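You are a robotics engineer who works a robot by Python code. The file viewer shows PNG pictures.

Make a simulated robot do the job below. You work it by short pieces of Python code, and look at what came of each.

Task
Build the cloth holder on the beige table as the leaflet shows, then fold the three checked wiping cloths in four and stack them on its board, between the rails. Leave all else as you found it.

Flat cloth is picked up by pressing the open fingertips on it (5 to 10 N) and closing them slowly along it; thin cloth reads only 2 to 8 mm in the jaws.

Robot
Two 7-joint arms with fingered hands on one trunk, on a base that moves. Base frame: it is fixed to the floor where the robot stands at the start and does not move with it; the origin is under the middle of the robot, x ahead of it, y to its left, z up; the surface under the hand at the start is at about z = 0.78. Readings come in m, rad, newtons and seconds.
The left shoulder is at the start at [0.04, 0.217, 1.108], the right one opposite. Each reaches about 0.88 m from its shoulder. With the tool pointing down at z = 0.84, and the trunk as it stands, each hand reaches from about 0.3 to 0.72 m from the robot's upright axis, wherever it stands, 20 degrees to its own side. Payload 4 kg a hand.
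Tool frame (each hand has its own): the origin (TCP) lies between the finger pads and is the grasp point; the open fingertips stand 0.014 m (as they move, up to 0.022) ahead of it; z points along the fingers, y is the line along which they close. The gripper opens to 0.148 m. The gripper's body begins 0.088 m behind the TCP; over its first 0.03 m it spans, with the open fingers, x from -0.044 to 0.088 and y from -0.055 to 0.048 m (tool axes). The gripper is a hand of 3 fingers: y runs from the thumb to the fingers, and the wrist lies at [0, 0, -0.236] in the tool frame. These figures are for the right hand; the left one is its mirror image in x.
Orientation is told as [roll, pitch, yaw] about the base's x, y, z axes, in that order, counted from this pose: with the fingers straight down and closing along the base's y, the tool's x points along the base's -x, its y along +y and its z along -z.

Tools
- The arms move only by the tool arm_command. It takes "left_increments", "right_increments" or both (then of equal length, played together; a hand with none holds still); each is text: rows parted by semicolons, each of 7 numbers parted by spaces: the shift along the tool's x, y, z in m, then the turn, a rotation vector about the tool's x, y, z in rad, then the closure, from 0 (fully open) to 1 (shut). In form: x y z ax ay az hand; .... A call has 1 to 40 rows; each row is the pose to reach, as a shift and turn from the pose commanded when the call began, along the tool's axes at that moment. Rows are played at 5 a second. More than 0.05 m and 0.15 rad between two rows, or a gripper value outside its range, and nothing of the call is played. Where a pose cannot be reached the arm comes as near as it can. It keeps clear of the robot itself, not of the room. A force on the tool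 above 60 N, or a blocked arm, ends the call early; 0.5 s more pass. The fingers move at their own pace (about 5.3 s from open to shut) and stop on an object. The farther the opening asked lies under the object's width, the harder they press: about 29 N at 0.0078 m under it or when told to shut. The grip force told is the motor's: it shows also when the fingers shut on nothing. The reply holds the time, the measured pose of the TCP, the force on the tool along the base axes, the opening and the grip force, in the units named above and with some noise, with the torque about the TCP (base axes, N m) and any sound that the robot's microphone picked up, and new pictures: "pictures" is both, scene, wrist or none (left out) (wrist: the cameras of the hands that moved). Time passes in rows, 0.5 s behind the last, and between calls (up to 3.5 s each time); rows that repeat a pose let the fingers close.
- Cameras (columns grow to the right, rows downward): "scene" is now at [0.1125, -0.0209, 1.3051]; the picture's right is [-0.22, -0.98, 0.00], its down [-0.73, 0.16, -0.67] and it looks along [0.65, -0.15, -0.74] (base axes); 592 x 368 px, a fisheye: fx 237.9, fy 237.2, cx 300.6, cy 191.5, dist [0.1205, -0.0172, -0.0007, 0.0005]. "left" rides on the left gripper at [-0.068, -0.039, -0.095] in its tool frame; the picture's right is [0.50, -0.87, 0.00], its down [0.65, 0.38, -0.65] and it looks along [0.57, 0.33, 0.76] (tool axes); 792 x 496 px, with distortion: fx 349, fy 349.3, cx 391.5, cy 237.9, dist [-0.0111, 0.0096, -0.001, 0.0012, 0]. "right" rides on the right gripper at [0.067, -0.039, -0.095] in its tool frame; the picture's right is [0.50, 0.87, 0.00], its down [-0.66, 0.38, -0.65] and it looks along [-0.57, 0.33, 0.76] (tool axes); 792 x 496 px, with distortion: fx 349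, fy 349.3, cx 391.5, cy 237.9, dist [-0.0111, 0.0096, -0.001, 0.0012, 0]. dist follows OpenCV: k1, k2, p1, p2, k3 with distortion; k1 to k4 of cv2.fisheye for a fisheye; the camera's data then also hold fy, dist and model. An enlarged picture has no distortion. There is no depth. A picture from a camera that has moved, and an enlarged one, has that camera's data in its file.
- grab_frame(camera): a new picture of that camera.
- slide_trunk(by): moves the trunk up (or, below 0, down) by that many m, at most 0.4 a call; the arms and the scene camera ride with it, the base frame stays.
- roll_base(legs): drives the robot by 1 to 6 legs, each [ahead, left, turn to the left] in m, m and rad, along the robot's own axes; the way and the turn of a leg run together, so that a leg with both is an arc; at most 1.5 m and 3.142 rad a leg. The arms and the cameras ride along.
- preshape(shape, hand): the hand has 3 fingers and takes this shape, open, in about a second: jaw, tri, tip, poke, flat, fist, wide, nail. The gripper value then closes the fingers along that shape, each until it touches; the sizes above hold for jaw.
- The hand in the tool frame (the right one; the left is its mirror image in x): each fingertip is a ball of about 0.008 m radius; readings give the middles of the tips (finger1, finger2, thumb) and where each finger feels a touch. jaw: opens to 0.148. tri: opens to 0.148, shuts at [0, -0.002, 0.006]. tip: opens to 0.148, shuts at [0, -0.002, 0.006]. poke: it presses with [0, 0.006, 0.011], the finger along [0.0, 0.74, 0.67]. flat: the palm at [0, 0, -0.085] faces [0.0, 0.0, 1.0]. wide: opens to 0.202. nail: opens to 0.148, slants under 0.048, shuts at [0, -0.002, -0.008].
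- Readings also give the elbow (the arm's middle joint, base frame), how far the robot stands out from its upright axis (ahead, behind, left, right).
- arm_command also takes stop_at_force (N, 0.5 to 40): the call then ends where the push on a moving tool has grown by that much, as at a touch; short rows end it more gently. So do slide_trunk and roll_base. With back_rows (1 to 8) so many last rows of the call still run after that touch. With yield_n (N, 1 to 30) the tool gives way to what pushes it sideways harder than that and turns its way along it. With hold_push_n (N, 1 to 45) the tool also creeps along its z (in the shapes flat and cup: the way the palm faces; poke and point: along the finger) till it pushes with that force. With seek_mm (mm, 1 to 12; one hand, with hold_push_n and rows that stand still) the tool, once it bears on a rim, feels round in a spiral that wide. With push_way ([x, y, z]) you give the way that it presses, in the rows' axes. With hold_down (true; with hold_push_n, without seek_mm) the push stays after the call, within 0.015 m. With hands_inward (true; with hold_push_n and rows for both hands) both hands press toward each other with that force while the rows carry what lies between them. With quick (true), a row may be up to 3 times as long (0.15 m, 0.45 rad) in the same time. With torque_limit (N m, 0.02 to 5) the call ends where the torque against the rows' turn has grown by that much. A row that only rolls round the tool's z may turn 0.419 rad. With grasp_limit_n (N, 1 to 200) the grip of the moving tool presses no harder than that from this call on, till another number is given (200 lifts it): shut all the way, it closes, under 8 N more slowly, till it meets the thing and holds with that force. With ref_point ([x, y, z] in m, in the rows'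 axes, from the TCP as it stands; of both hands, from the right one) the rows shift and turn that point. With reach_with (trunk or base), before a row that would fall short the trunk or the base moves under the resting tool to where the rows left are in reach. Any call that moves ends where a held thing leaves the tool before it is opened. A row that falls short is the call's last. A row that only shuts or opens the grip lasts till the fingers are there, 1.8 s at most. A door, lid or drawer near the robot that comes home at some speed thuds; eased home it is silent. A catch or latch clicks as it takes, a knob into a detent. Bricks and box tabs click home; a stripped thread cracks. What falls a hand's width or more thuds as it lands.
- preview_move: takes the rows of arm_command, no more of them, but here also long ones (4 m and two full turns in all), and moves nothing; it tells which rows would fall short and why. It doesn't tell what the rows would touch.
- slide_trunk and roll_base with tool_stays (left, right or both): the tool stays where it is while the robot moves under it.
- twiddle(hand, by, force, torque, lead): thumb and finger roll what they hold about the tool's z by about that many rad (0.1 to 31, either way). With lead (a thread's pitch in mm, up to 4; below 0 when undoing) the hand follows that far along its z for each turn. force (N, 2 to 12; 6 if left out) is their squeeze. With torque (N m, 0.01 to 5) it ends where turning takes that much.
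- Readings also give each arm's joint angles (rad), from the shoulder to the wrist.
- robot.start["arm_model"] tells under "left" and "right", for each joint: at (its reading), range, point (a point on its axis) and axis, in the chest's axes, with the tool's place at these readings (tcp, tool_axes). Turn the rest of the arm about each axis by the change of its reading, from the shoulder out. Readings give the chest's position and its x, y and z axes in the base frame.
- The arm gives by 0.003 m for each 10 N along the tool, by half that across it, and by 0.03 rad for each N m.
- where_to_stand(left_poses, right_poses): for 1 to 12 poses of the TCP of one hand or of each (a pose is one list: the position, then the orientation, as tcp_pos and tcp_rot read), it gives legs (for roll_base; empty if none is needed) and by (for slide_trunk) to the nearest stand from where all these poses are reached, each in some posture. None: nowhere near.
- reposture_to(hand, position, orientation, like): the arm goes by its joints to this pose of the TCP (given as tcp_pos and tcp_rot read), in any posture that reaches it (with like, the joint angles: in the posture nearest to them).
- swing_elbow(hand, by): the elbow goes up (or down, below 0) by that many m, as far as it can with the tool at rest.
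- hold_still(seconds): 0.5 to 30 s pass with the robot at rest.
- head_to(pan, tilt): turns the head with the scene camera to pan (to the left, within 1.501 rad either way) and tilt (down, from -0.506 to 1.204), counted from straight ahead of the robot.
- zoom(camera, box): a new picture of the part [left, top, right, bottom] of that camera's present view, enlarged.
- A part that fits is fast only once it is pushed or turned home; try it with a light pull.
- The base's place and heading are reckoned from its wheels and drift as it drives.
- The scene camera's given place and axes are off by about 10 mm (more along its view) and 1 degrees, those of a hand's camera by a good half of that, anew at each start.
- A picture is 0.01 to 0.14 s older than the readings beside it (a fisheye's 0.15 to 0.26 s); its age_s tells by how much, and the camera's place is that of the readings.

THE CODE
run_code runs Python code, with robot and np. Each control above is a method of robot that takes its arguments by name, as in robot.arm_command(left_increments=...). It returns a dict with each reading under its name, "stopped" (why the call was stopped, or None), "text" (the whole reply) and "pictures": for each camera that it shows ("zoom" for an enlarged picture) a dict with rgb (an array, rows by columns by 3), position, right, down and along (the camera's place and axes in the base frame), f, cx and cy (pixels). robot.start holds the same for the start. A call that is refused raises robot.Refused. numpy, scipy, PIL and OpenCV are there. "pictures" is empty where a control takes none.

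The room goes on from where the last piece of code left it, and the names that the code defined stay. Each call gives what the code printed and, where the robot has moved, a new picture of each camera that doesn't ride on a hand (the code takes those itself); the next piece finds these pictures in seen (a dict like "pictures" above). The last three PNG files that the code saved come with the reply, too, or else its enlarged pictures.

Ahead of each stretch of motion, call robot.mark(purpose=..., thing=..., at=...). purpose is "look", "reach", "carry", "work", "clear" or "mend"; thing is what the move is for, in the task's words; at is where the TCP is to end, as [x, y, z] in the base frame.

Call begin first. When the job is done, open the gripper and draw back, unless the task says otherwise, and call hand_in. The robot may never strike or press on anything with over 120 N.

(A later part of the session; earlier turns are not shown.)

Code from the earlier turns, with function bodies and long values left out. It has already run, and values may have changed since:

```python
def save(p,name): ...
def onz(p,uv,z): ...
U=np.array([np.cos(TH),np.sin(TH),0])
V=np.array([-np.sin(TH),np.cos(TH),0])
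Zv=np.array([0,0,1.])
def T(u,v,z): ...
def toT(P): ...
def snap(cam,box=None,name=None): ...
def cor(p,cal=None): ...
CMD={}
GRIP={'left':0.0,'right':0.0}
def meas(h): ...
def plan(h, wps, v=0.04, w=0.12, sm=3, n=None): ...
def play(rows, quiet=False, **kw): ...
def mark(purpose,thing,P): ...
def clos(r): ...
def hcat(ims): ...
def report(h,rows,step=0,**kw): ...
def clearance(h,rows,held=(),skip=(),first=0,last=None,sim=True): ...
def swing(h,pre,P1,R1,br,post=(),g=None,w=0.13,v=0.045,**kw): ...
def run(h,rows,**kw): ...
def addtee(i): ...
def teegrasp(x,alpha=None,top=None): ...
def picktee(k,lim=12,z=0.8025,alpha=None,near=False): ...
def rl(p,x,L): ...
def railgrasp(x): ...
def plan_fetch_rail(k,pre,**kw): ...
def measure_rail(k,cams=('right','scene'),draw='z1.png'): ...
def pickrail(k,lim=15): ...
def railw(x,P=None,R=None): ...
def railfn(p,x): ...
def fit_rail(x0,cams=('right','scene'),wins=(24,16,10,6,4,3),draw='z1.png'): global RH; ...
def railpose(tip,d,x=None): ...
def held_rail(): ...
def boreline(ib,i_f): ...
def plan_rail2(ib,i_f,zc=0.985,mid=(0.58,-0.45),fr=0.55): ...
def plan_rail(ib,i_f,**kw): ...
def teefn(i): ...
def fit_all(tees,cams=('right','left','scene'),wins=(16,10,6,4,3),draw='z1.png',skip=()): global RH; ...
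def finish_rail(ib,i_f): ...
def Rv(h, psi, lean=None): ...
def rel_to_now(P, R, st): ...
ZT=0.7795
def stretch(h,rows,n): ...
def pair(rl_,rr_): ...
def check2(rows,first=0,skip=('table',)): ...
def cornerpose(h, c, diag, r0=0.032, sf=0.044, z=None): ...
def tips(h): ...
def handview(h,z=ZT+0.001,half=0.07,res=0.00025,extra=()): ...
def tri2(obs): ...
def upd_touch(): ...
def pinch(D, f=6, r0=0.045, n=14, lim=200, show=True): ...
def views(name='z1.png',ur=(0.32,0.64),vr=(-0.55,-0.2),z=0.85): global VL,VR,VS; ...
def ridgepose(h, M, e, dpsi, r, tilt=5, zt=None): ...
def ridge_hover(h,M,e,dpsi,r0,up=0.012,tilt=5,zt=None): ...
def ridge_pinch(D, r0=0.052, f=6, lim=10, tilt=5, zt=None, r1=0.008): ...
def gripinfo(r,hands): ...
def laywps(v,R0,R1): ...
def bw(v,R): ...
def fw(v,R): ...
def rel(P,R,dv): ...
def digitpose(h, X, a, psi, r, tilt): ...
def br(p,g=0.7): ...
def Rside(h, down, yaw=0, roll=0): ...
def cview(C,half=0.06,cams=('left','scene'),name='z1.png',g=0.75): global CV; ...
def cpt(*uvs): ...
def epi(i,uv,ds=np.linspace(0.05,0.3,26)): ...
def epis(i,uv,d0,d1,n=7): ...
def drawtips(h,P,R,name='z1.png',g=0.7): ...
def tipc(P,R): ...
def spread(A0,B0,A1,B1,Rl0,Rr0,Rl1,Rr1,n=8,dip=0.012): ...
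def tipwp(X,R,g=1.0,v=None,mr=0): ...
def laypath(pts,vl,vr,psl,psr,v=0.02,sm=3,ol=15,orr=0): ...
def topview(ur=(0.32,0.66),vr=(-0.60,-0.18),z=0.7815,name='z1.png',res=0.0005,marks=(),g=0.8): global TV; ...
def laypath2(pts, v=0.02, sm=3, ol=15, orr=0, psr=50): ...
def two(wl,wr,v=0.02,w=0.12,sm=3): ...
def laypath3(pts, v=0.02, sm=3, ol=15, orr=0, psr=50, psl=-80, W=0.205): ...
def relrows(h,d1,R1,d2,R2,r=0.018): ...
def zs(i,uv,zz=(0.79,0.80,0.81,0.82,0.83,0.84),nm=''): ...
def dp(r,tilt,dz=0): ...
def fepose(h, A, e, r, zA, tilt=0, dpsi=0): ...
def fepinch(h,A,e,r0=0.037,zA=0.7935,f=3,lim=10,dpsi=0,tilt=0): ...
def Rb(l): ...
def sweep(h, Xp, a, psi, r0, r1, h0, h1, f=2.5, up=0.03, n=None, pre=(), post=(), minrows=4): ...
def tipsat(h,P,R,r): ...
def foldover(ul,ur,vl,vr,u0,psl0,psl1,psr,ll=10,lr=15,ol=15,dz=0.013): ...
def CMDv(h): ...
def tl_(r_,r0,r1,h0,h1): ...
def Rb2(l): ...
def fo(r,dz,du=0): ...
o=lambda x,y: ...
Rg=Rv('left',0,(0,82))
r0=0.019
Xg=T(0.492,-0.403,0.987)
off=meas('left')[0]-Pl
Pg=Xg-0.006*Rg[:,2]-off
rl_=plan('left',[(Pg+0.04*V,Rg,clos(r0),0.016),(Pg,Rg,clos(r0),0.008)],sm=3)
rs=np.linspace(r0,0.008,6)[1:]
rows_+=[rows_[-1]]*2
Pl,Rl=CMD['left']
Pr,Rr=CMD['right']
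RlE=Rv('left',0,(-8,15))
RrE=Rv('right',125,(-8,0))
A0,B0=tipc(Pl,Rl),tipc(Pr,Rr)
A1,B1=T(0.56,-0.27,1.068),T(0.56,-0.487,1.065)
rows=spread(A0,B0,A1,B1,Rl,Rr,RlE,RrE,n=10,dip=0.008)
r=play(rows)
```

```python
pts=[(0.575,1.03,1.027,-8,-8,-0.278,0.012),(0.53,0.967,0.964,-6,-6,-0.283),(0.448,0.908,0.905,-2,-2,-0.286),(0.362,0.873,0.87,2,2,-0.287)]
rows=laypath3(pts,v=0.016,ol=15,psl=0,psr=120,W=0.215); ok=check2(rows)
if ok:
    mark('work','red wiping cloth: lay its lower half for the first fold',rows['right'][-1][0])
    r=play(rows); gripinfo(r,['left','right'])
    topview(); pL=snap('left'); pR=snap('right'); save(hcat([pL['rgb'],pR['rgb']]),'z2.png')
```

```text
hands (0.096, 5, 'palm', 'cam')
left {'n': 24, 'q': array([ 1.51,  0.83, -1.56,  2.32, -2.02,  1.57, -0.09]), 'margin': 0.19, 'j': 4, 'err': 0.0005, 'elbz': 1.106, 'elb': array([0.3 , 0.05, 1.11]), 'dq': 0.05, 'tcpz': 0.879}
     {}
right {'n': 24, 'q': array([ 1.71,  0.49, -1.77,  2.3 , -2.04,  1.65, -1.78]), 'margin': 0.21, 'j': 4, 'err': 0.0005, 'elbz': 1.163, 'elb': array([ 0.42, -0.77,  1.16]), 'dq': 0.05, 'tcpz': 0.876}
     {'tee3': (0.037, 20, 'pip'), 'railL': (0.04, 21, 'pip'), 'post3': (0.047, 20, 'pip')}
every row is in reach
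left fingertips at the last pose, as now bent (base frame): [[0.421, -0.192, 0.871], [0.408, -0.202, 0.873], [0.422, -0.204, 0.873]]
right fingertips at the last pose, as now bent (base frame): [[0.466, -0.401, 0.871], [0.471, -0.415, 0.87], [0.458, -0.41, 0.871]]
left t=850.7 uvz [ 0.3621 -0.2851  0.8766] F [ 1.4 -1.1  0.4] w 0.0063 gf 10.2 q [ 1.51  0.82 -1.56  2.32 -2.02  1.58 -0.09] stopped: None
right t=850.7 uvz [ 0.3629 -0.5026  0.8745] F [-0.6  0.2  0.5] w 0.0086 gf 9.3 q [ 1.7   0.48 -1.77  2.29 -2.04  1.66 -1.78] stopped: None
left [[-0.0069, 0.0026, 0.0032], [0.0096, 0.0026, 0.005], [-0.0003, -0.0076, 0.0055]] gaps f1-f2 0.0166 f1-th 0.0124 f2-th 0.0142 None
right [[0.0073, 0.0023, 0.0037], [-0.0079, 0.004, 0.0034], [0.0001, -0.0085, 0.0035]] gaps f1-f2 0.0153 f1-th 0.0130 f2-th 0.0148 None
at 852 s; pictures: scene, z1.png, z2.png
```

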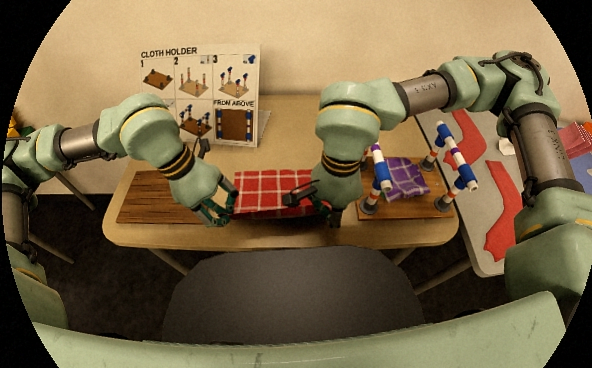

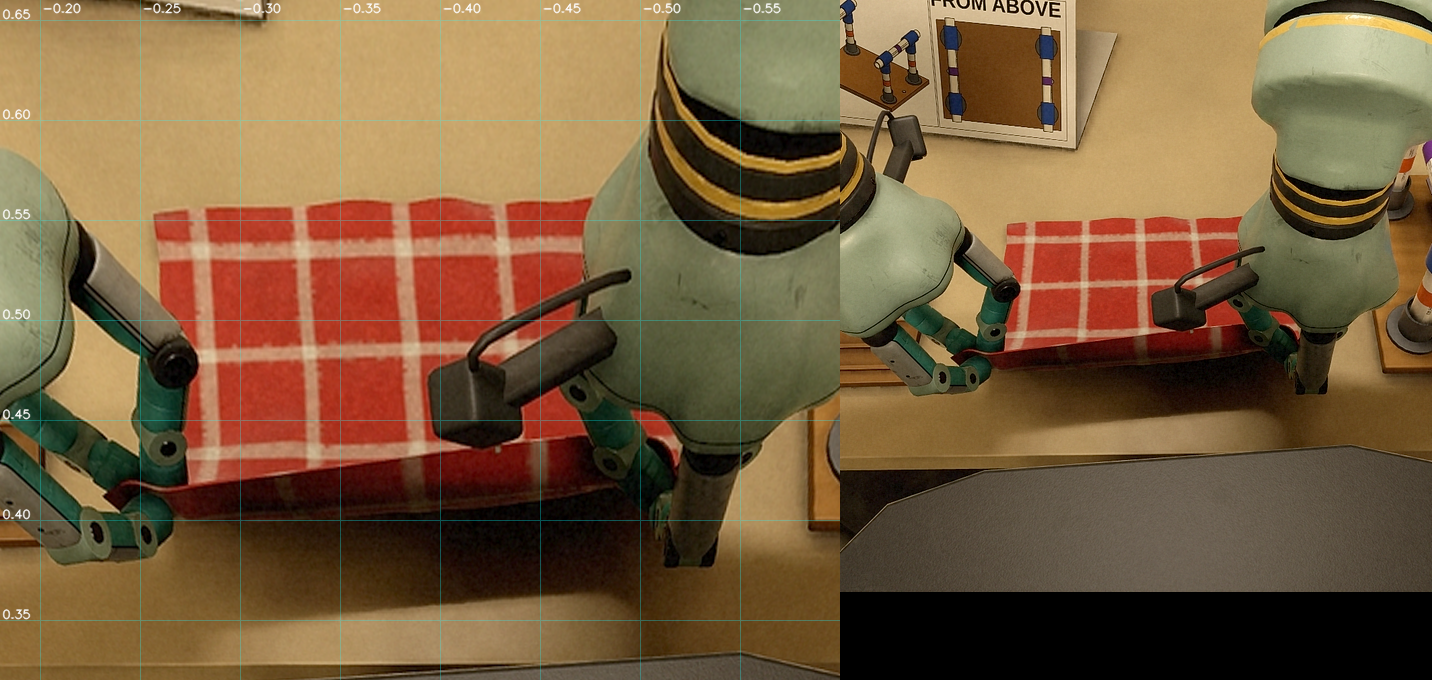

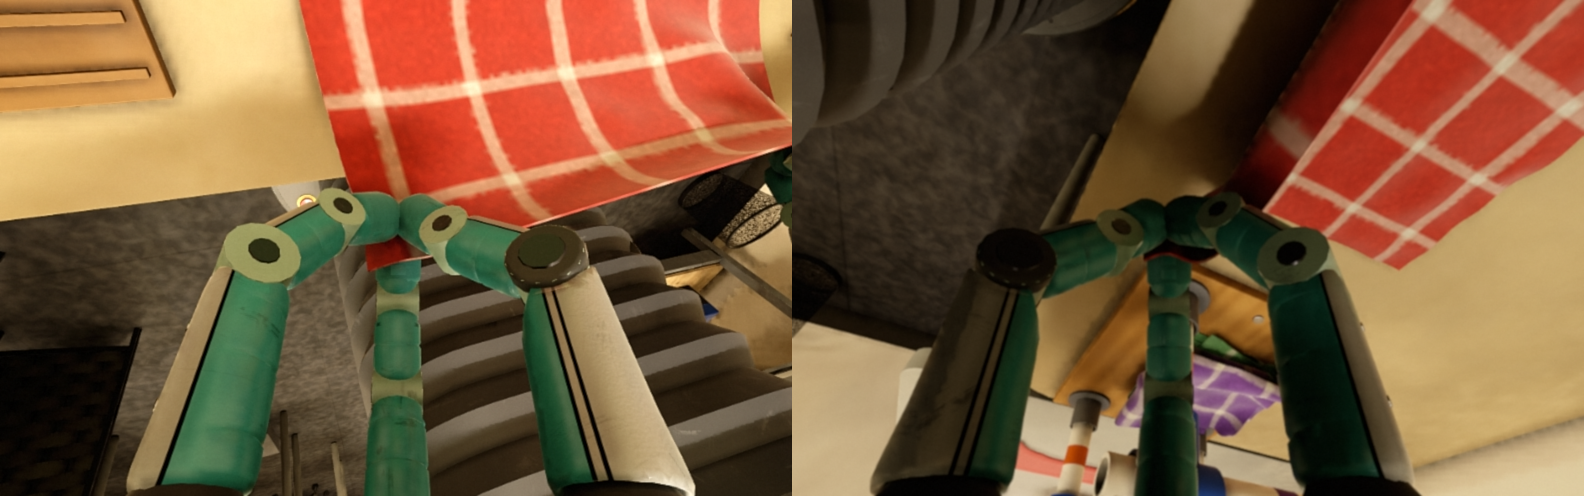

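```python
cr=toT(np.array(onz(cor(pR),(1398-792,268),0.7815)).reshape(3)); print(np.round(cr,3))
rows=foldover(0.537,float(cr[0])-0.019,-0.279,-0.495,0.362,0,-35,115,ll=4,lr=10,dz=0.003); ok=check2(rows)
if ok and abs(cr[0]-0.563)<0.012:
    mark('work','red wiping cloth: first fold',rows['right'][-1][0])
    r=play(rows); gripinfo(r,['left','right'])
    topview(); pL=snap('left'); pR=snap('right'); save(hcat([pL['rgb'],pR['rgb']]),'z2.png')
```

```text
[ 0.561 -0.51   0.782]
hands (0.074, 18, 'pip', 'cam')
left {'n': 19, 'q': array([ 1.47,  0.57, -1.69,  1.51, -1.85,  1.47, -1.25]), 'margin': 0.2, 'j': 4, 'err': 0.0007, 'elbz': 1.085, 'elb': array([ 0.35, -0.02,  1.08]), 'dq': 0.1, 'tcpz': 0.806}
     {'leaflet': (0.026, 17, 'cam'), 'rack': (0.034, 18, 'pip')}
right {'n': 19, 'q': array([ 1.57,  0.33, -1.87,  1.38, -1.84,  1.63, -2.48]), 'margin': 0.22, 'j': 4, 'err': 0.0006, 'elbz': 1.116, 'elb': array([ 0.43, -0.72,  1.12]), 'dq': 0.07, 'tcpz': 0.806}
     {'tee3': (0.037, 2, 'pip'), 'railL': (0.041, 1, 'pip'), 'post2': (0.042, 18, 'pip'), 'post3': (0.043, 3, 'pip'), 'tee2': (0.047, 18, 'palm'), 'board': (0.056, 17, 'pip')}
every row is in reach
left fingertips at the last pose, as now bent (base frame): [[0.592, -0.148, 0.798], [0.576, -0.15, 0.798], [0.586, -0.159, 0.8]]
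right fingertips at the last pose, as now bent (base frame): [[0.641, -0.353, 0.801], [0.645, -0.368, 0.8], [0.632, -0.362, 0.802]]
left t=860.2 uvz [ 0.537  -0.2773  0.8029] F [-0.4 -1.7  0.2] w 0.0063 gf 9.9 q [ 1.46  0.58 -1.68  1.51 -1.85  1.47 -1.25] stopped: None
right t=860.2 uvz [ 0.5439 -0.4948  0.8044] F [-0.8  0.7  0.8] w 0.0086 gf 10.1 q [ 1.58  0.33 -1.87  1.38 -1.83  1.62 -2.47] stopped: None
left [[-0.0069, 0.0015, 0.0054], [0.0096, 0.0026, 0.005], [0.0005, -0.0087, 0.0049]] gaps f1-f2 0.0165 f1-th 0.0126 f2-th 0.0145 None
right [[0.0068, 0.0011, 0.003], [-0.0075, 0.0052, 0.0038], [0.0001, -0.0085, 0.0035]] gaps f1-f2 0.0149 f1-th 0.0117 f2-th 0.0157 None
at 862 s; pictures: scene, z1.png, z2.png
```

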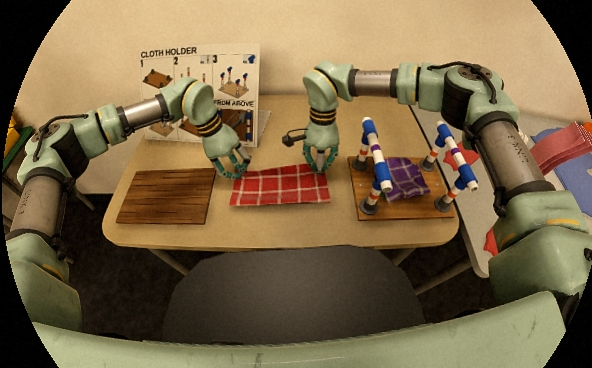

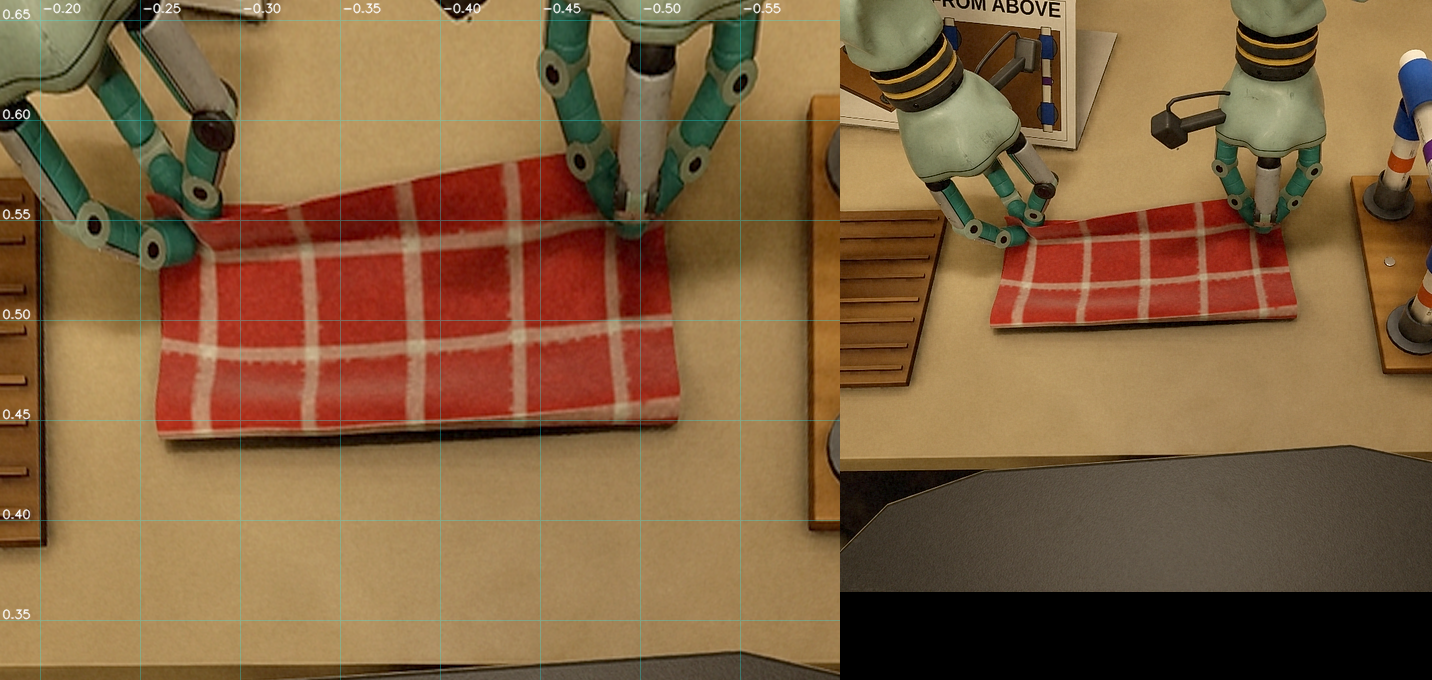

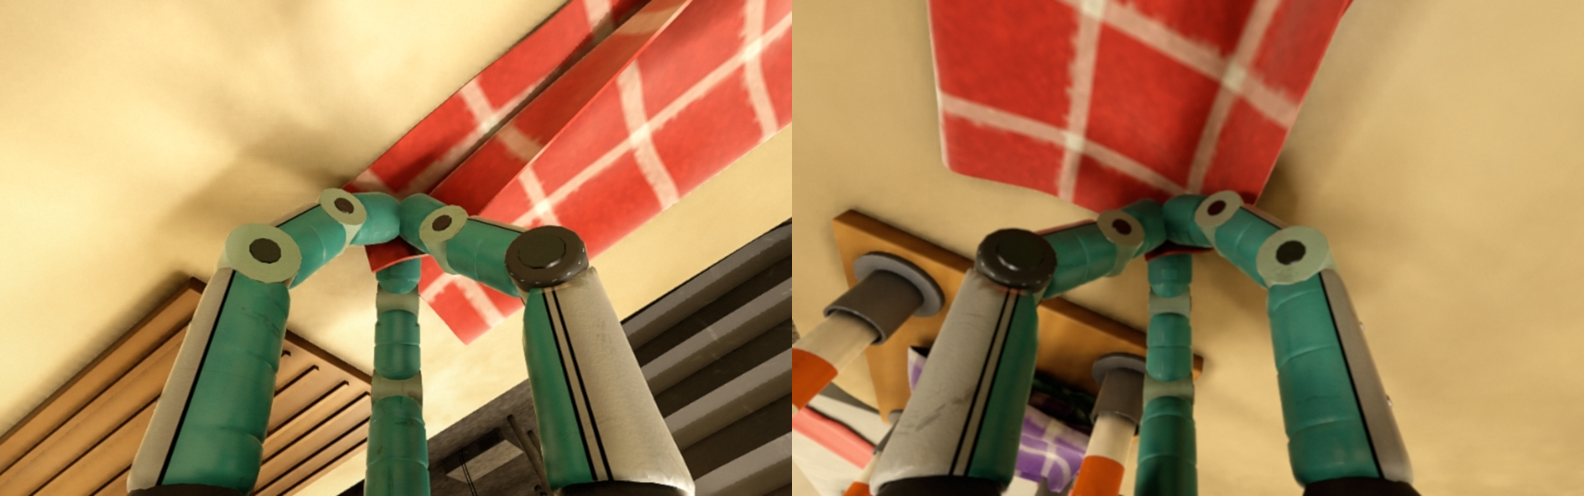

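```python
Pl,Rl=CMD['left']; Pr,Rr=CMD['right']; GRIP['left']=clos(0.013); GRIP['right']=clos(0.013)
M2=(0.505,-0.500); r0=0.045; e2=94
Ph,Rh=ridge_hover('left',M2,e2,-120,r0,up=0.018,tilt=7)
rl_=plan('left',[(Pl+0.002*Zv,Rl,clos(0.018),0.02,3),(Pl+0.016*U+0.003*Zv,Rv('left',-35,(-4,15)),clos(0.018),0.004),(Pl+0.008*U+0.055*Zv,Rv('left',-35,(-6,12)),clos(0.022),0.012),(T(0.52,-0.36,0.865),Rv('left',-30,(0,10)),clos(0.033),0.016),(T(0.507,-0.49,0.84),Rv('left',-26,(0,8)),clos(r0)),(Ph,Rh,clos(r0),0.012)],v=0.024,sm=2)
rr_=plan('right',[(Pr+0.002*Zv,Rr,clos(0.018),0.02,3),(Pr+0.02*U+0.002*Zv,Rv('right',115,(2,0)),clos(0.018),0.005),(Pr+0.02*U+0.005*V+0.06*Zv,Rv('right',108,(0,0)),clos(0.02),0.02),(T(0.55,-0.505,0.985),Rv('right',70),clos(0.022),0.026),(T(0.50,-0.71,1.04),Rv('right',-10,(0,0)),clos(0.022))],v=0.028,w=0.125,sm=2)
print(len(rl_),len(rr_)); n=max(len(rl_),len(rr_)); rows={'left':rl_+[rl_[-1]]*(n-len(rl_)),'right':rr_+[rr_[-1]]*(n-len(rr_))}
ok=check2(rows)
```

```text
28 29
hands (0.057, 23, 'wrist', 'pip')
left {'n': 29, 'q': array([ 1.5 , -0.01, -1.69,  1.39, -2.06,  1.56, -0.61]), 'margin': 0.39, 'j': 2, 'err': 0.0008, 'elbz': 1.083, 'elb': array([ 0.41, -0.23,  1.09]), 'dq': 0.06, 'tcpz': 0.806}
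     {'tee2': (0.021, 28, 'cam'), 'board': (0.023, 28, 'tip'), 'leaflet': (0.026, 0, 'cam'), 'railL': (0.028, 28, 'cam'), 'post2': (0.03, 27, 'cam'), 'rack': (0.032, 6, 'pip'), 'tee3': (0.051, 27, 'palm')}
right {'n': 29, 'q': array([ 2.05,  0.93, -1.74,  1.79, -1.98,  2.11, -0.68]), 'margin': 0.53, 'j': 7, 'err': 0.0014, 'elbz': 1.119, 'elb': array([ 0.31, -0.91,  1.23]), 'dq': 0.11, 'tcpz': 0.806}
     {'tee2': (0.035, 11, 'pip'), 'post2': (0.04, 4, 'pip'), 'railL': (0.042, 11, 'pip'), 'board': (0.052, 3, 'dip')}
every row is in reach
left fingertips at the last pose, as now bent (base frame): [[0.617, -0.392, 0.812], [0.601, -0.395, 0.81], [0.613, -0.404, 0.812]]
right fingertips at the last pose, as now bent (base frame): [[0.653, -0.584, 1.035], [0.638, -0.581, 1.034], [0.651, -0.573, 1.034]]
at 866 s; pictures: scene
```

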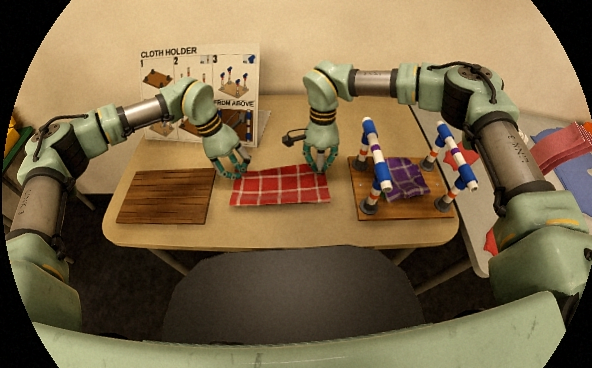

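```python
Ph,Rh=ridge_hover('left',M2,e2,-120,r0,up=0.018,tilt=9)
rl_=plan('left',[(Pl+0.002*Zv,Rl,clos(0.018),0.02,3),(Pl+0.016*U+0.003*Zv,Rv('left',-35,(-4,15)),clos(0.018),0.004),(Pl+0.008*U+0.055*Zv,Rv('left',-35,(-6,12)),clos(0.022),0.012),(T(0.52,-0.36,0.865),Rv('left',-30,(0,10)),clos(0.033),0.014),(T(0.507,-0.49,0.84),Rv('left',-26,(0,9)),clos(r0),0.02),(Ph,Rh,clos(r0),0.012)],v=0.024,sm=2)
n=max(len(rl_),len(rr_)); rows={'left':rl_+[rl_[-1]]*(n-len(rl_)),'right':rr_+[rr_[-1]]*(n-len(rr_))}
if check2(rows):
    mark('reach','red wiping cloth: right end of the strip',Ph)
    r=play(rows)
    topview(name='z2.png'); save(handview('left',z=0.785,half=0.085),'z1.png')
```

```text
hands (0.06, 13, 'cam', 'cam')
left {'n': 30, 'q': array([ 1.48,  0.01, -1.68,  1.41, -2.07,  1.54, -0.6 ]), 'margin': 0.41, 'j': 2, 'err': 0.0006, 'elbz': 1.083, 'elb': array([ 0.41, -0.22,  1.09]), 'dq': 0.05, 'tcpz': 0.806}
     {'board': (0.025, 29, 'tip'), 'tee2': (0.025, 29, 'cam'), 'leaflet': (0.026, 0, 'cam'), 'rack': (0.032, 6, 'pip'), 'railL': (0.032, 29, 'cam'), 'post2': (0.035, 29, 'cam'), 'tee3': (0.055, 29, 'palm')}
right {'n': 30, 'q': array([ 2.05,  0.93, -1.74,  1.79, -1.98,  2.11, -0.68]), 'margin': 0.53, 'j': 7, 'err': 0.0014, 'elbz': 1.119, 'elb': array([ 0.31, -0.91,  1.23]), 'dq': 0.11, 'tcpz': 0.806}
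     {'tee2': (0.035, 11, 'pip'), 'post2': (0.04, 4, 'pip'), 'railL': (0.042, 11, 'pip'), 'board': (0.052, 3, 'dip')}
every row is in reach
left fingertips at the last pose, as now bent (base frame): [[0.617, -0.392, 0.813], [0.601, -0.395, 0.811], [0.613, -0.404, 0.813]]
right fingertips at the last pose, as now bent (base frame): [[0.653, -0.584, 1.035], [0.638, -0.581, 1.034], [0.651, -0.573, 1.034]]
  off by left 0.0034 0.009
left t=875.0 uvz [ 0.5069 -0.5205  0.8161] F [ 0.6  0.1 -0.1] w 0.0729 gf 0.0 q [ 1.49  0.01 -1.69  1.41 -2.05  1.53 -0.61] stopped: None
right t=875.0 uvz [ 0.501  -0.7102  1.0384] F [-0.7 -1.   0.4] w 0.0261 gf 0.0 q [ 2.04  0.92 -1.74  1.79 -1.98  2.12 -0.67] stopped: None
at 875 s; pictures: scene, z2.png, z1.png
```

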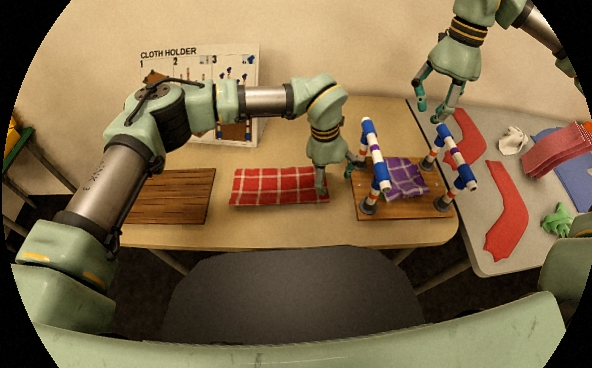

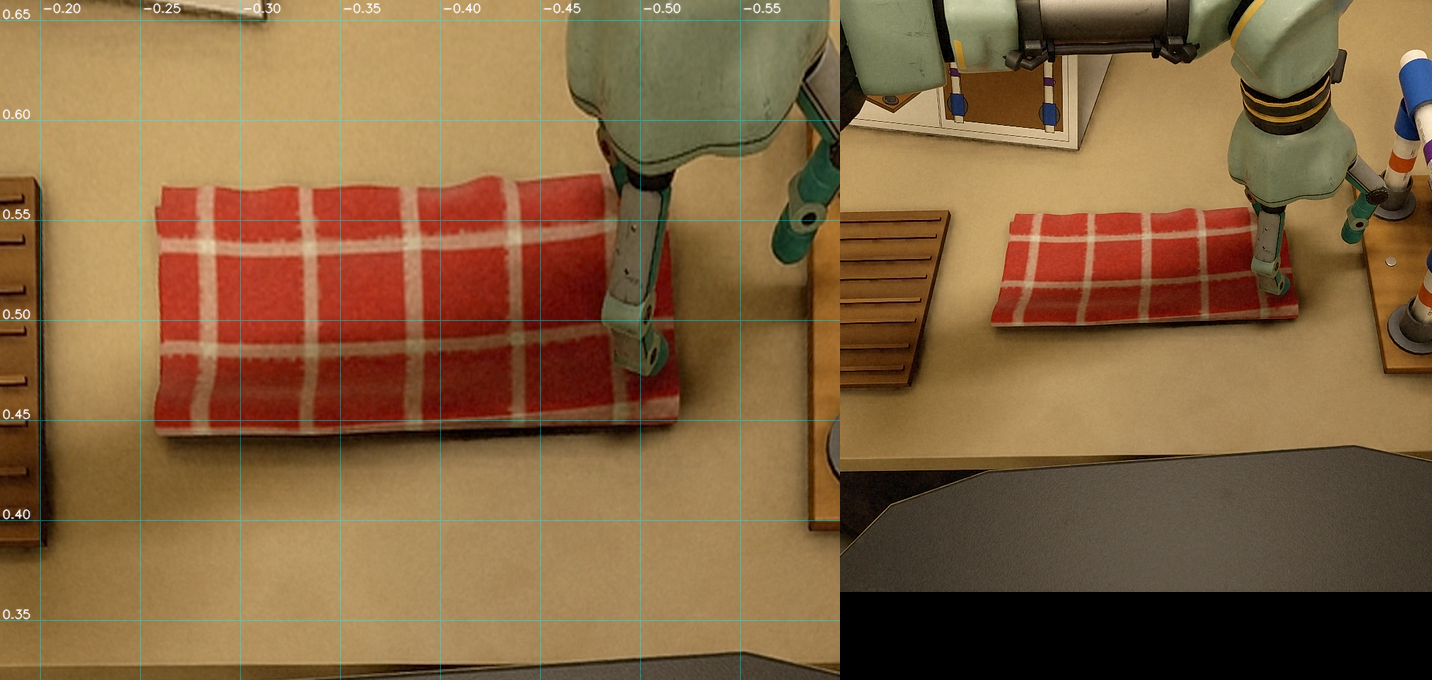

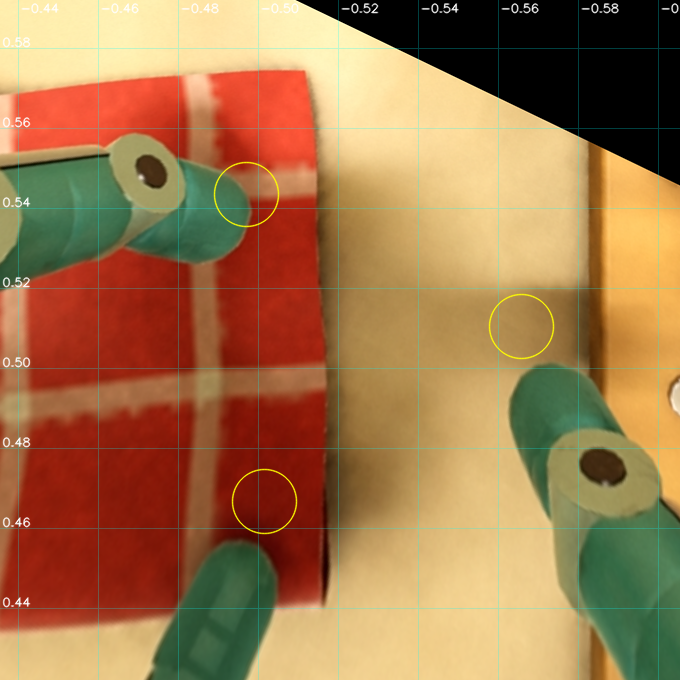

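```python
M2=(0.504,-0.501); e2=93
r=ridge_pinch({'left':(M2,e2,-120,30)},r0=r0,tilt=9,zt=ZT+0.0155)
cview(T(0.50,-0.48,0.80),half=0.08,cams=('left','scene'),g=0.7); topview(name='z2.png'); print([np.round(t,3) for t in tips('left')])
```

```text
off by left 0.0034 0.009
{'left': array([0.2, 0. , 1.2])}
left t=881.2 uvz [ 0.5071 -0.5047  0.7956] F [0.4 0.2 5.7] w 0.0096 gf 9.8 q [ 1.44  0.05 -1.69  1.49 -2.21  1.55 -0.05] stopped: None
left [[-0.0087, 0.003, 0.0051], [0.0098, 0.0047, 0.0043], [-0.0005, -0.0102, 0.0054]] gaps f1-f2 0.0186 f1-th 0.0155 f2-th 0.0181 None
[792, 592]
[array([ 0.513, -0.498,  0.79 ]), array([ 0.497, -0.507,  0.791]), array([ 0.513, -0.514,  0.792])]
at 881 s; pictures: scene, z1.png, z2.png
```

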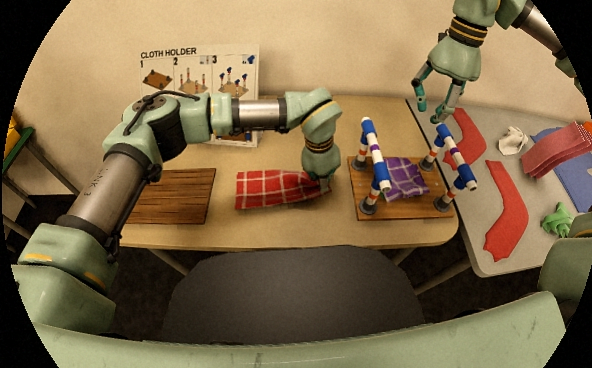

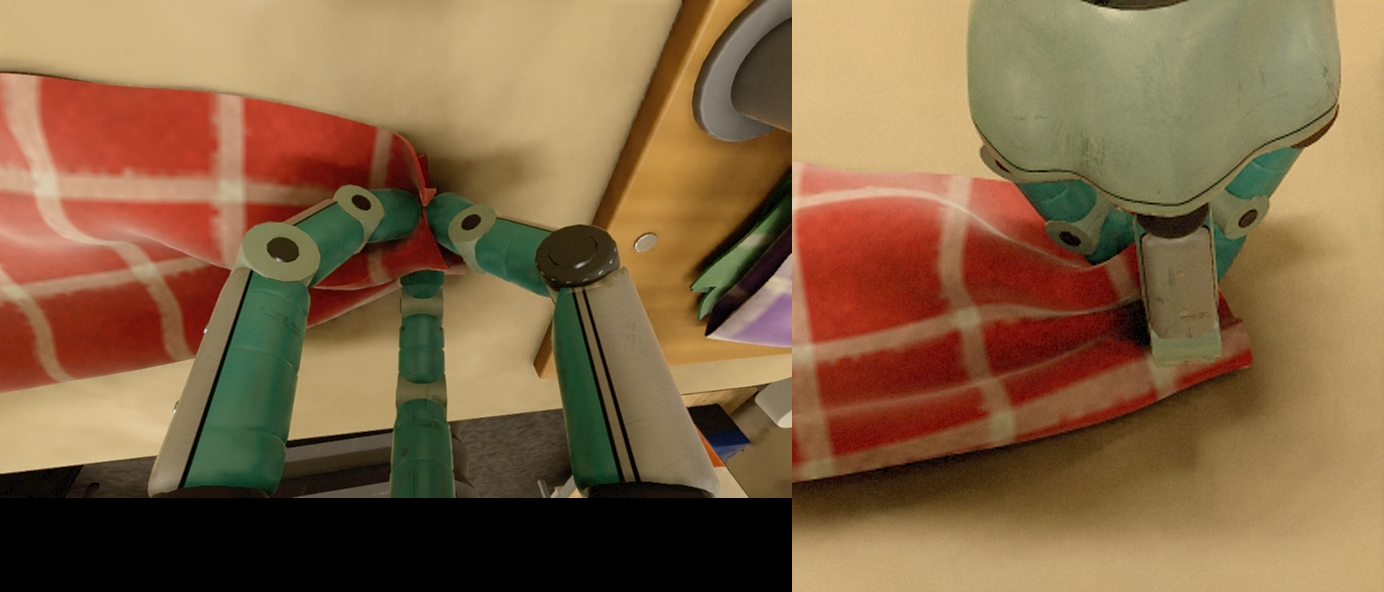

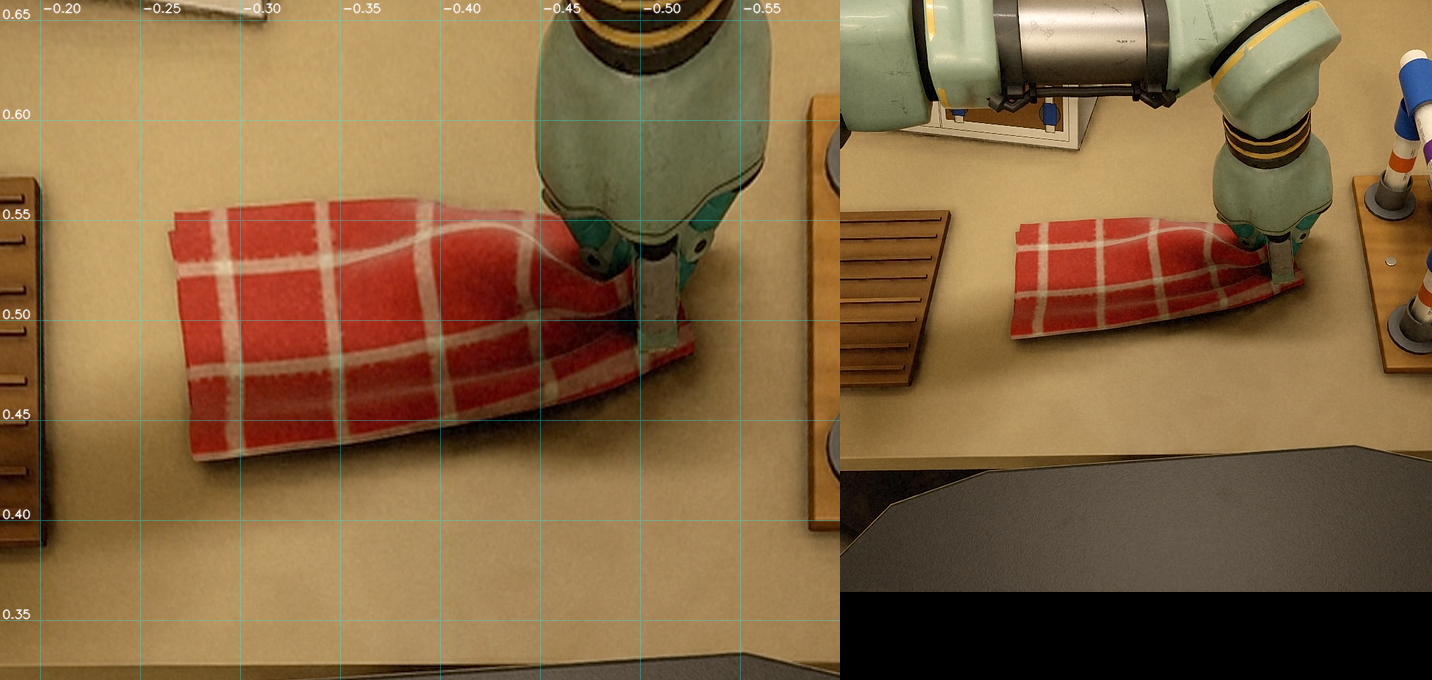

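```python
wl=[tipwp(T(u,v,z),Rv('left',ps,(0,l)),1.0) for u,v,z,l,ps in ((0.506,-0.499,0.825,14,3),(0.504,-0.472,0.862,28,2),(0.501,-0.423,0.874,45,0),(0.498,-0.375,0.86,61,0),(0.495,-0.333,0.84,75,0))]
rl_=plan('left',wl,v=0.011,w=0.07,sm=3); print(report('left',rl_),clearance('left',rl_))
mark('work','red wiping cloth: second fold',rl_[-1][0])
r=run('left',rl_); gripinfo(r,['left']); topview()
pL=snap('left'); save(pL,'z2.png')
```

```text
{'n': 25, 'q': array([ 0.75,  0.73, -0.92,  1.51, -1.22,  1.25, -1.27]), 'margin': 0.45, 'j': 2, 'err': 0.0007, 'elbz': 0.925, 'elb': array([0.24, 0.02, 0.92]), 'dq': 0.1, 'tcpz': 0.796} {'table': (0.001, 0, 'tip'), 'rack': (0.009, 24, 'palm'), 'board': (0.051, 0, 'dip'), 'post2': (0.052, 0, 'pip'), 'leaflet': (0.055, 23, 'cam')}
  off by left 0.0033 0.008
left t=887.3 uvz [ 0.4939 -0.3273  0.8385] F [ 3.2 -2.   2.2] w 0.0092 gf 9.9 q [ 0.74  0.73 -0.93  1.52 -1.21  1.24 -1.27] stopped: None
elbow [0.237 0.019 0.923]
left [[-0.0089, 0.0035, 0.0039], [0.0098, 0.0047, 0.0043], [-0.0001, -0.0094, 0.005]] gaps f1-f2 0.0187 f1-th 0.0157 f2-th 0.0172 None
at 887 s; pictures: scene, z1.png, z2.png
```

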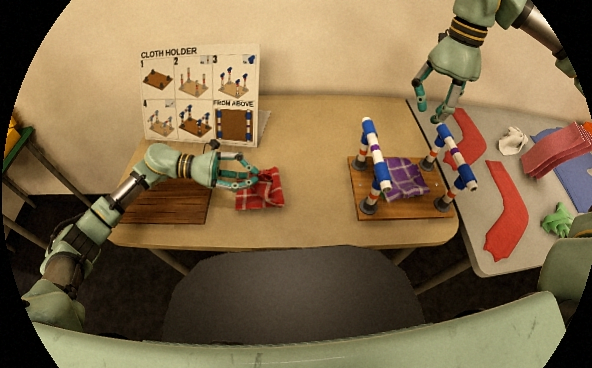

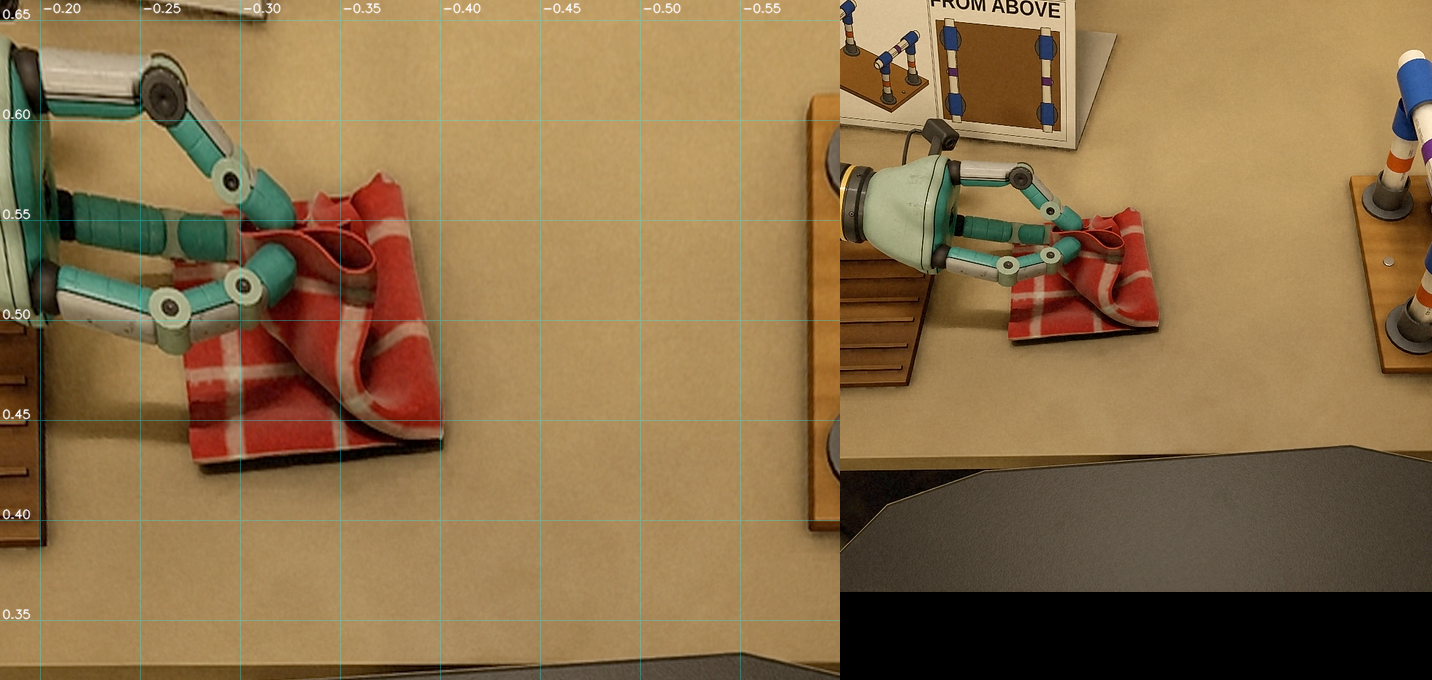

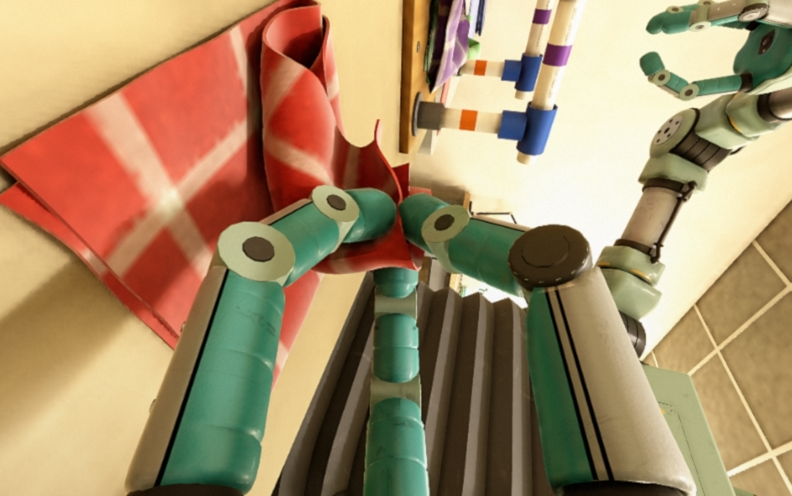

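```python
Pl,Rl=CMD['left']
rl_=plan('left',[(Pl+0.011*V+0.002*Zv,Rl,1.0,0.006),(Pl+0.013*V+0.003*Zv,Rl,clos(0.015),0.02,0.5),(Pl+0.019*V+0.006*Zv,Rl,clos(0.021),0.02,2),(Pl+0.045*V+0.022*Zv,Rl,clos(0.024),0.01),(Pl+0.11*V+0.09*Zv,Rv('left',0,(0,66)),clos(0.024),0.022),(T(0.45,-0.12,0.975),Rv('left',0,(0,60)),clos(0.03),0.022)],sm=2)
cl=clearance('left',rl_); print(report('left',rl_),cl)
if min(v[0] for v in cl.values())>0.004:
    mark('clear','red wiping cloth',rl_[-1][0])
    r=run('left',rl_); topview(name='z2.png',ur=(0.38,0.60),vr=(-0.43,-0.20),z=0.793,res=0.0003)
    cview(T(0.49,-0.33,0.80),half=0.075,cams=('left','scene'),g=0.7)
```

```text
{'n': 19, 'q': array([ 1.04,  1.19, -0.92,  1.56, -1.28,  1.73, -1.34]), 'margin': 0.94, 'j': 4, 'err': 0.0008, 'elbz': 0.923, 'elb': array([0.17, 0.12, 1.06]), 'dq': 0.05, 'tcpz': 0.842} {'rack': (0.009, 0, 'palm'), 'table': (0.017, 0, 'pip'), 'leaflet': (0.055, 0, 'cam')}
  off by left 0.0053 0.007
left t=891.8 uvz [ 0.4473 -0.1197  0.9705] F [ 2.9 -2.   1. ] w 0.0429 gf 0.0 q [ 1.03  1.19 -0.91  1.57 -1.28  1.73 -1.34] stopped: None
elbow [0.167 0.119 1.057]
[792, 592]
at 892 s; pictures: scene, z2.png, z1.png
```

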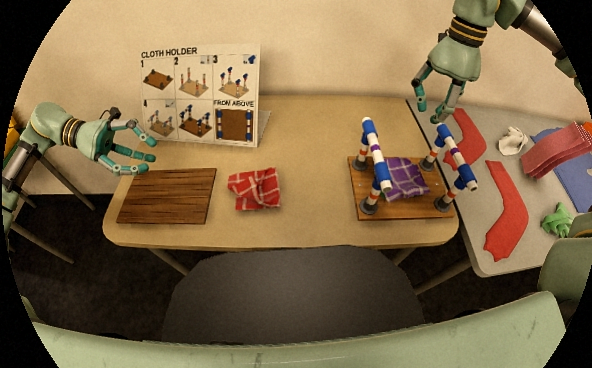

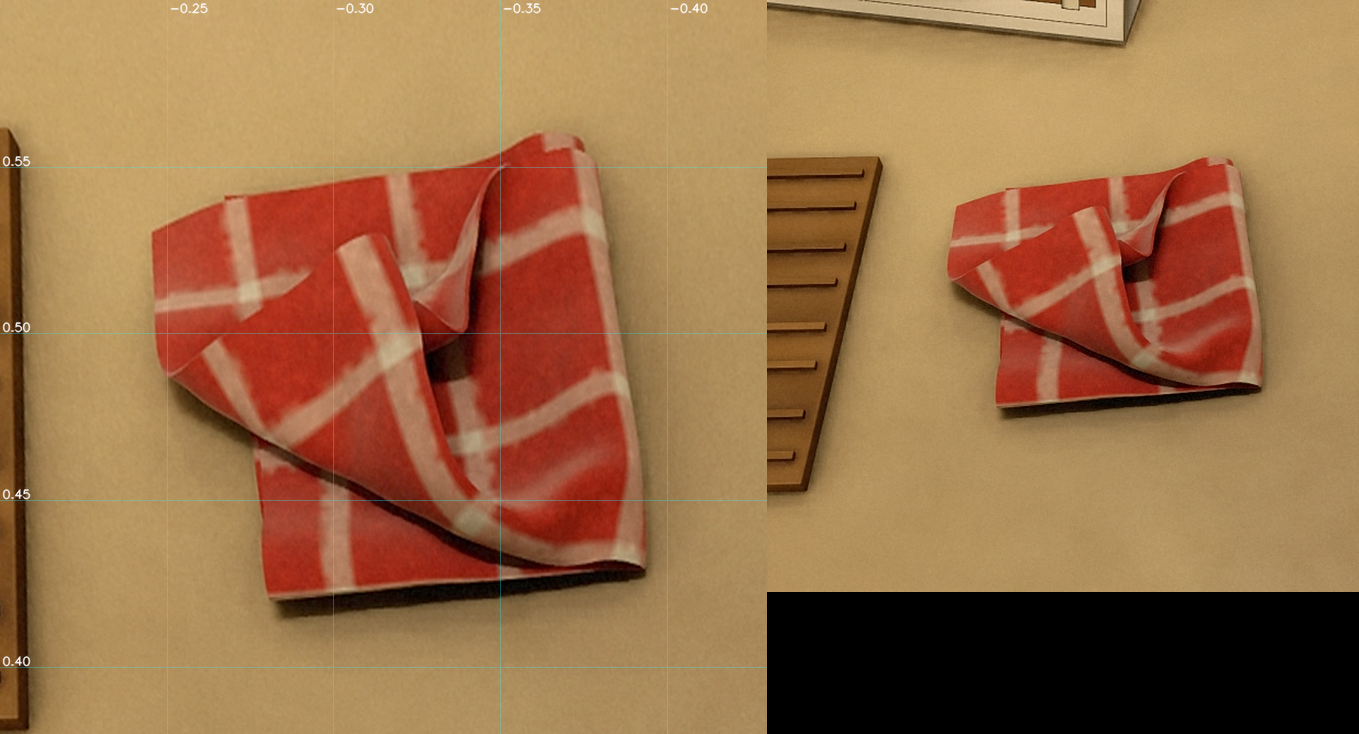

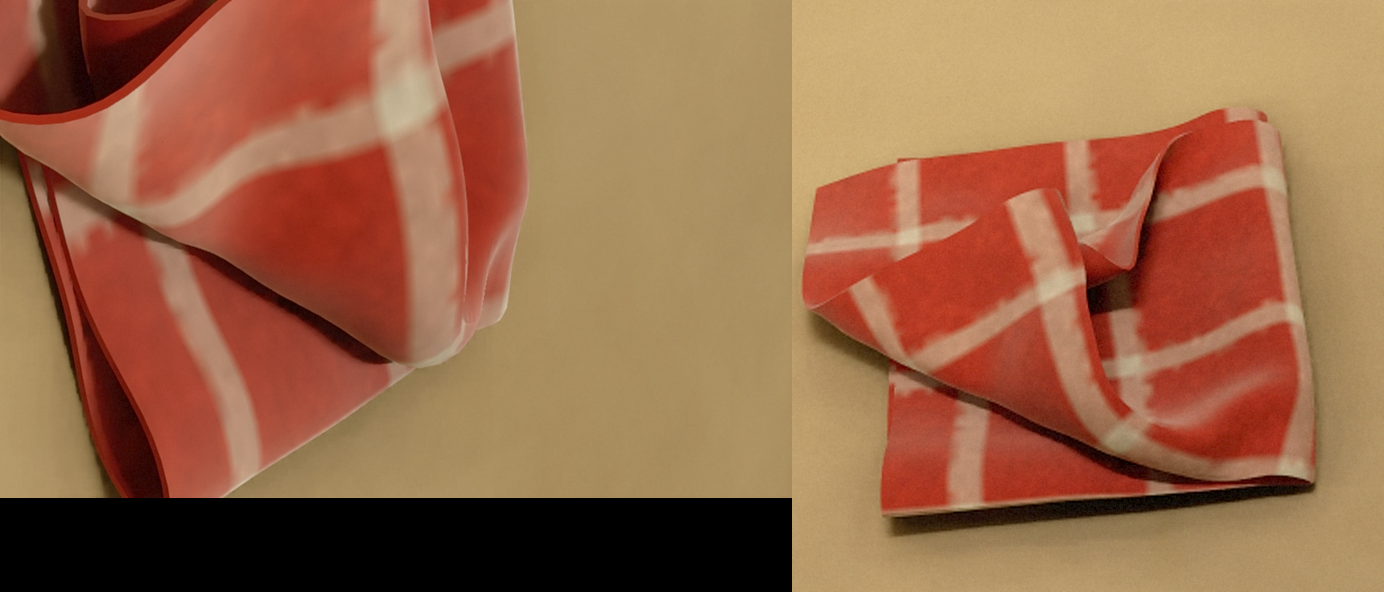

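```python
Xp=T(0.495,-0.372,0.7935); r0_,r1_=0.016,0.081
A_,B_=sweep('right',Xp,277,-23,r0_,r1_,0.007,0.005,n=24)
Ph,Rh=B_[0][0]+0.035*Zv-0.012*V,B_[0][1]
rr_=swing('right',[],Ph,Rh,1,[(B_[0][0]+0.004*Zv-0.003*V,B_[0][1],clos(r0_),0.01),(B_[0][0],B_[0][1],clos(r0_),0.006)],clos(r0_),sw=(88,110),elb=1.09,wq=0.3)
print(report('right',rr_+B_),clearance('right',rr_+B_)); print(tipsat('right',*B_[0][:2],r0_),tipsat('right',*B_[-1][:2],r1_))
```

```text
jplan cost 3.0 end err 0.0043 0.001 clear 0.038 sig 0.106 [ 1.48  0.3  -1.62  1.66 -2.    1.44  0.35]
{'n': 18, 'q': array([ 1.41,  0.26, -1.64,  1.62, -2.05,  1.4 ,  0.37]), 'margin': 0.67, 'j': 2, 'err': 0.0017, 'elbz': 1.064, 'elb': array([ 0.43, -0.69,  1.06]), 'dq': 0.14, 'tcpz': 0.804}
{'n': 43, 'q': array([ 1.51, -0.08, -1.76,  1.33, -2.06,  1.59,  0.36]), 'margin': 0.32, 'j': 2, 'err': 0.0017, 'elbz': 1.064, 'elb': array([ 0.43, -0.57,  1.09]), 'dq': 0.14, 'tcpz': 0.803} {'table': (0.004, 18, 'tip'), 'rack': (0.03, 42, 'tip'), 'railL': (0.053, 7, 'pip'), 'tee3': (0.057, 16, 'arm0.3')}
[array([ 0.495, -0.372,  0.794]), array([ 0.478, -0.351,  0.8  ]), array([ 0.506, -0.348,  0.8  ])] [array([ 0.495, -0.372,  0.794]), array([ 0.411, -0.26 ,  0.798]), array([ 0.55 , -0.243,  0.798])]
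at 892 s; pictures: none, as the robot has not moved
```

```python
mark('work','red wiping cloth: smooth its corners out',B_[-1][0])
r=run('right',rr_); r=play({'right':B_},hold_push_n=2.5); print([np.round(t,3) for t in tips('right')])
cview(T(0.485,-0.31,0.80),half=0.085,cams=('right','scene'),g=0.7)
```

```text
right t=896.4 uvz [ 0.4936 -0.3578  0.8029] F [-0.5  0.6  1.2] w 0.0155 gf 0.0 q [ 1.4   0.27 -1.63  1.62 -2.06  1.41  0.36] stopped: None
elbow [ 0.43  -0.698  1.062]
right t=902.1 uvz [ 0.4859 -0.2915  0.8005] F [-0.1 -1.4  1.6] w 0.1462 gf 0.1 q [ 1.5  -0.07 -1.75  1.34 -2.07  1.59  0.36] stopped: None
[array([ 0.496, -0.373,  0.791]), array([ 0.411, -0.26 ,  0.796]), array([ 0.55 , -0.242,  0.797])]
[792, 592]
at 902 s; pictures: scene, z1.png
```

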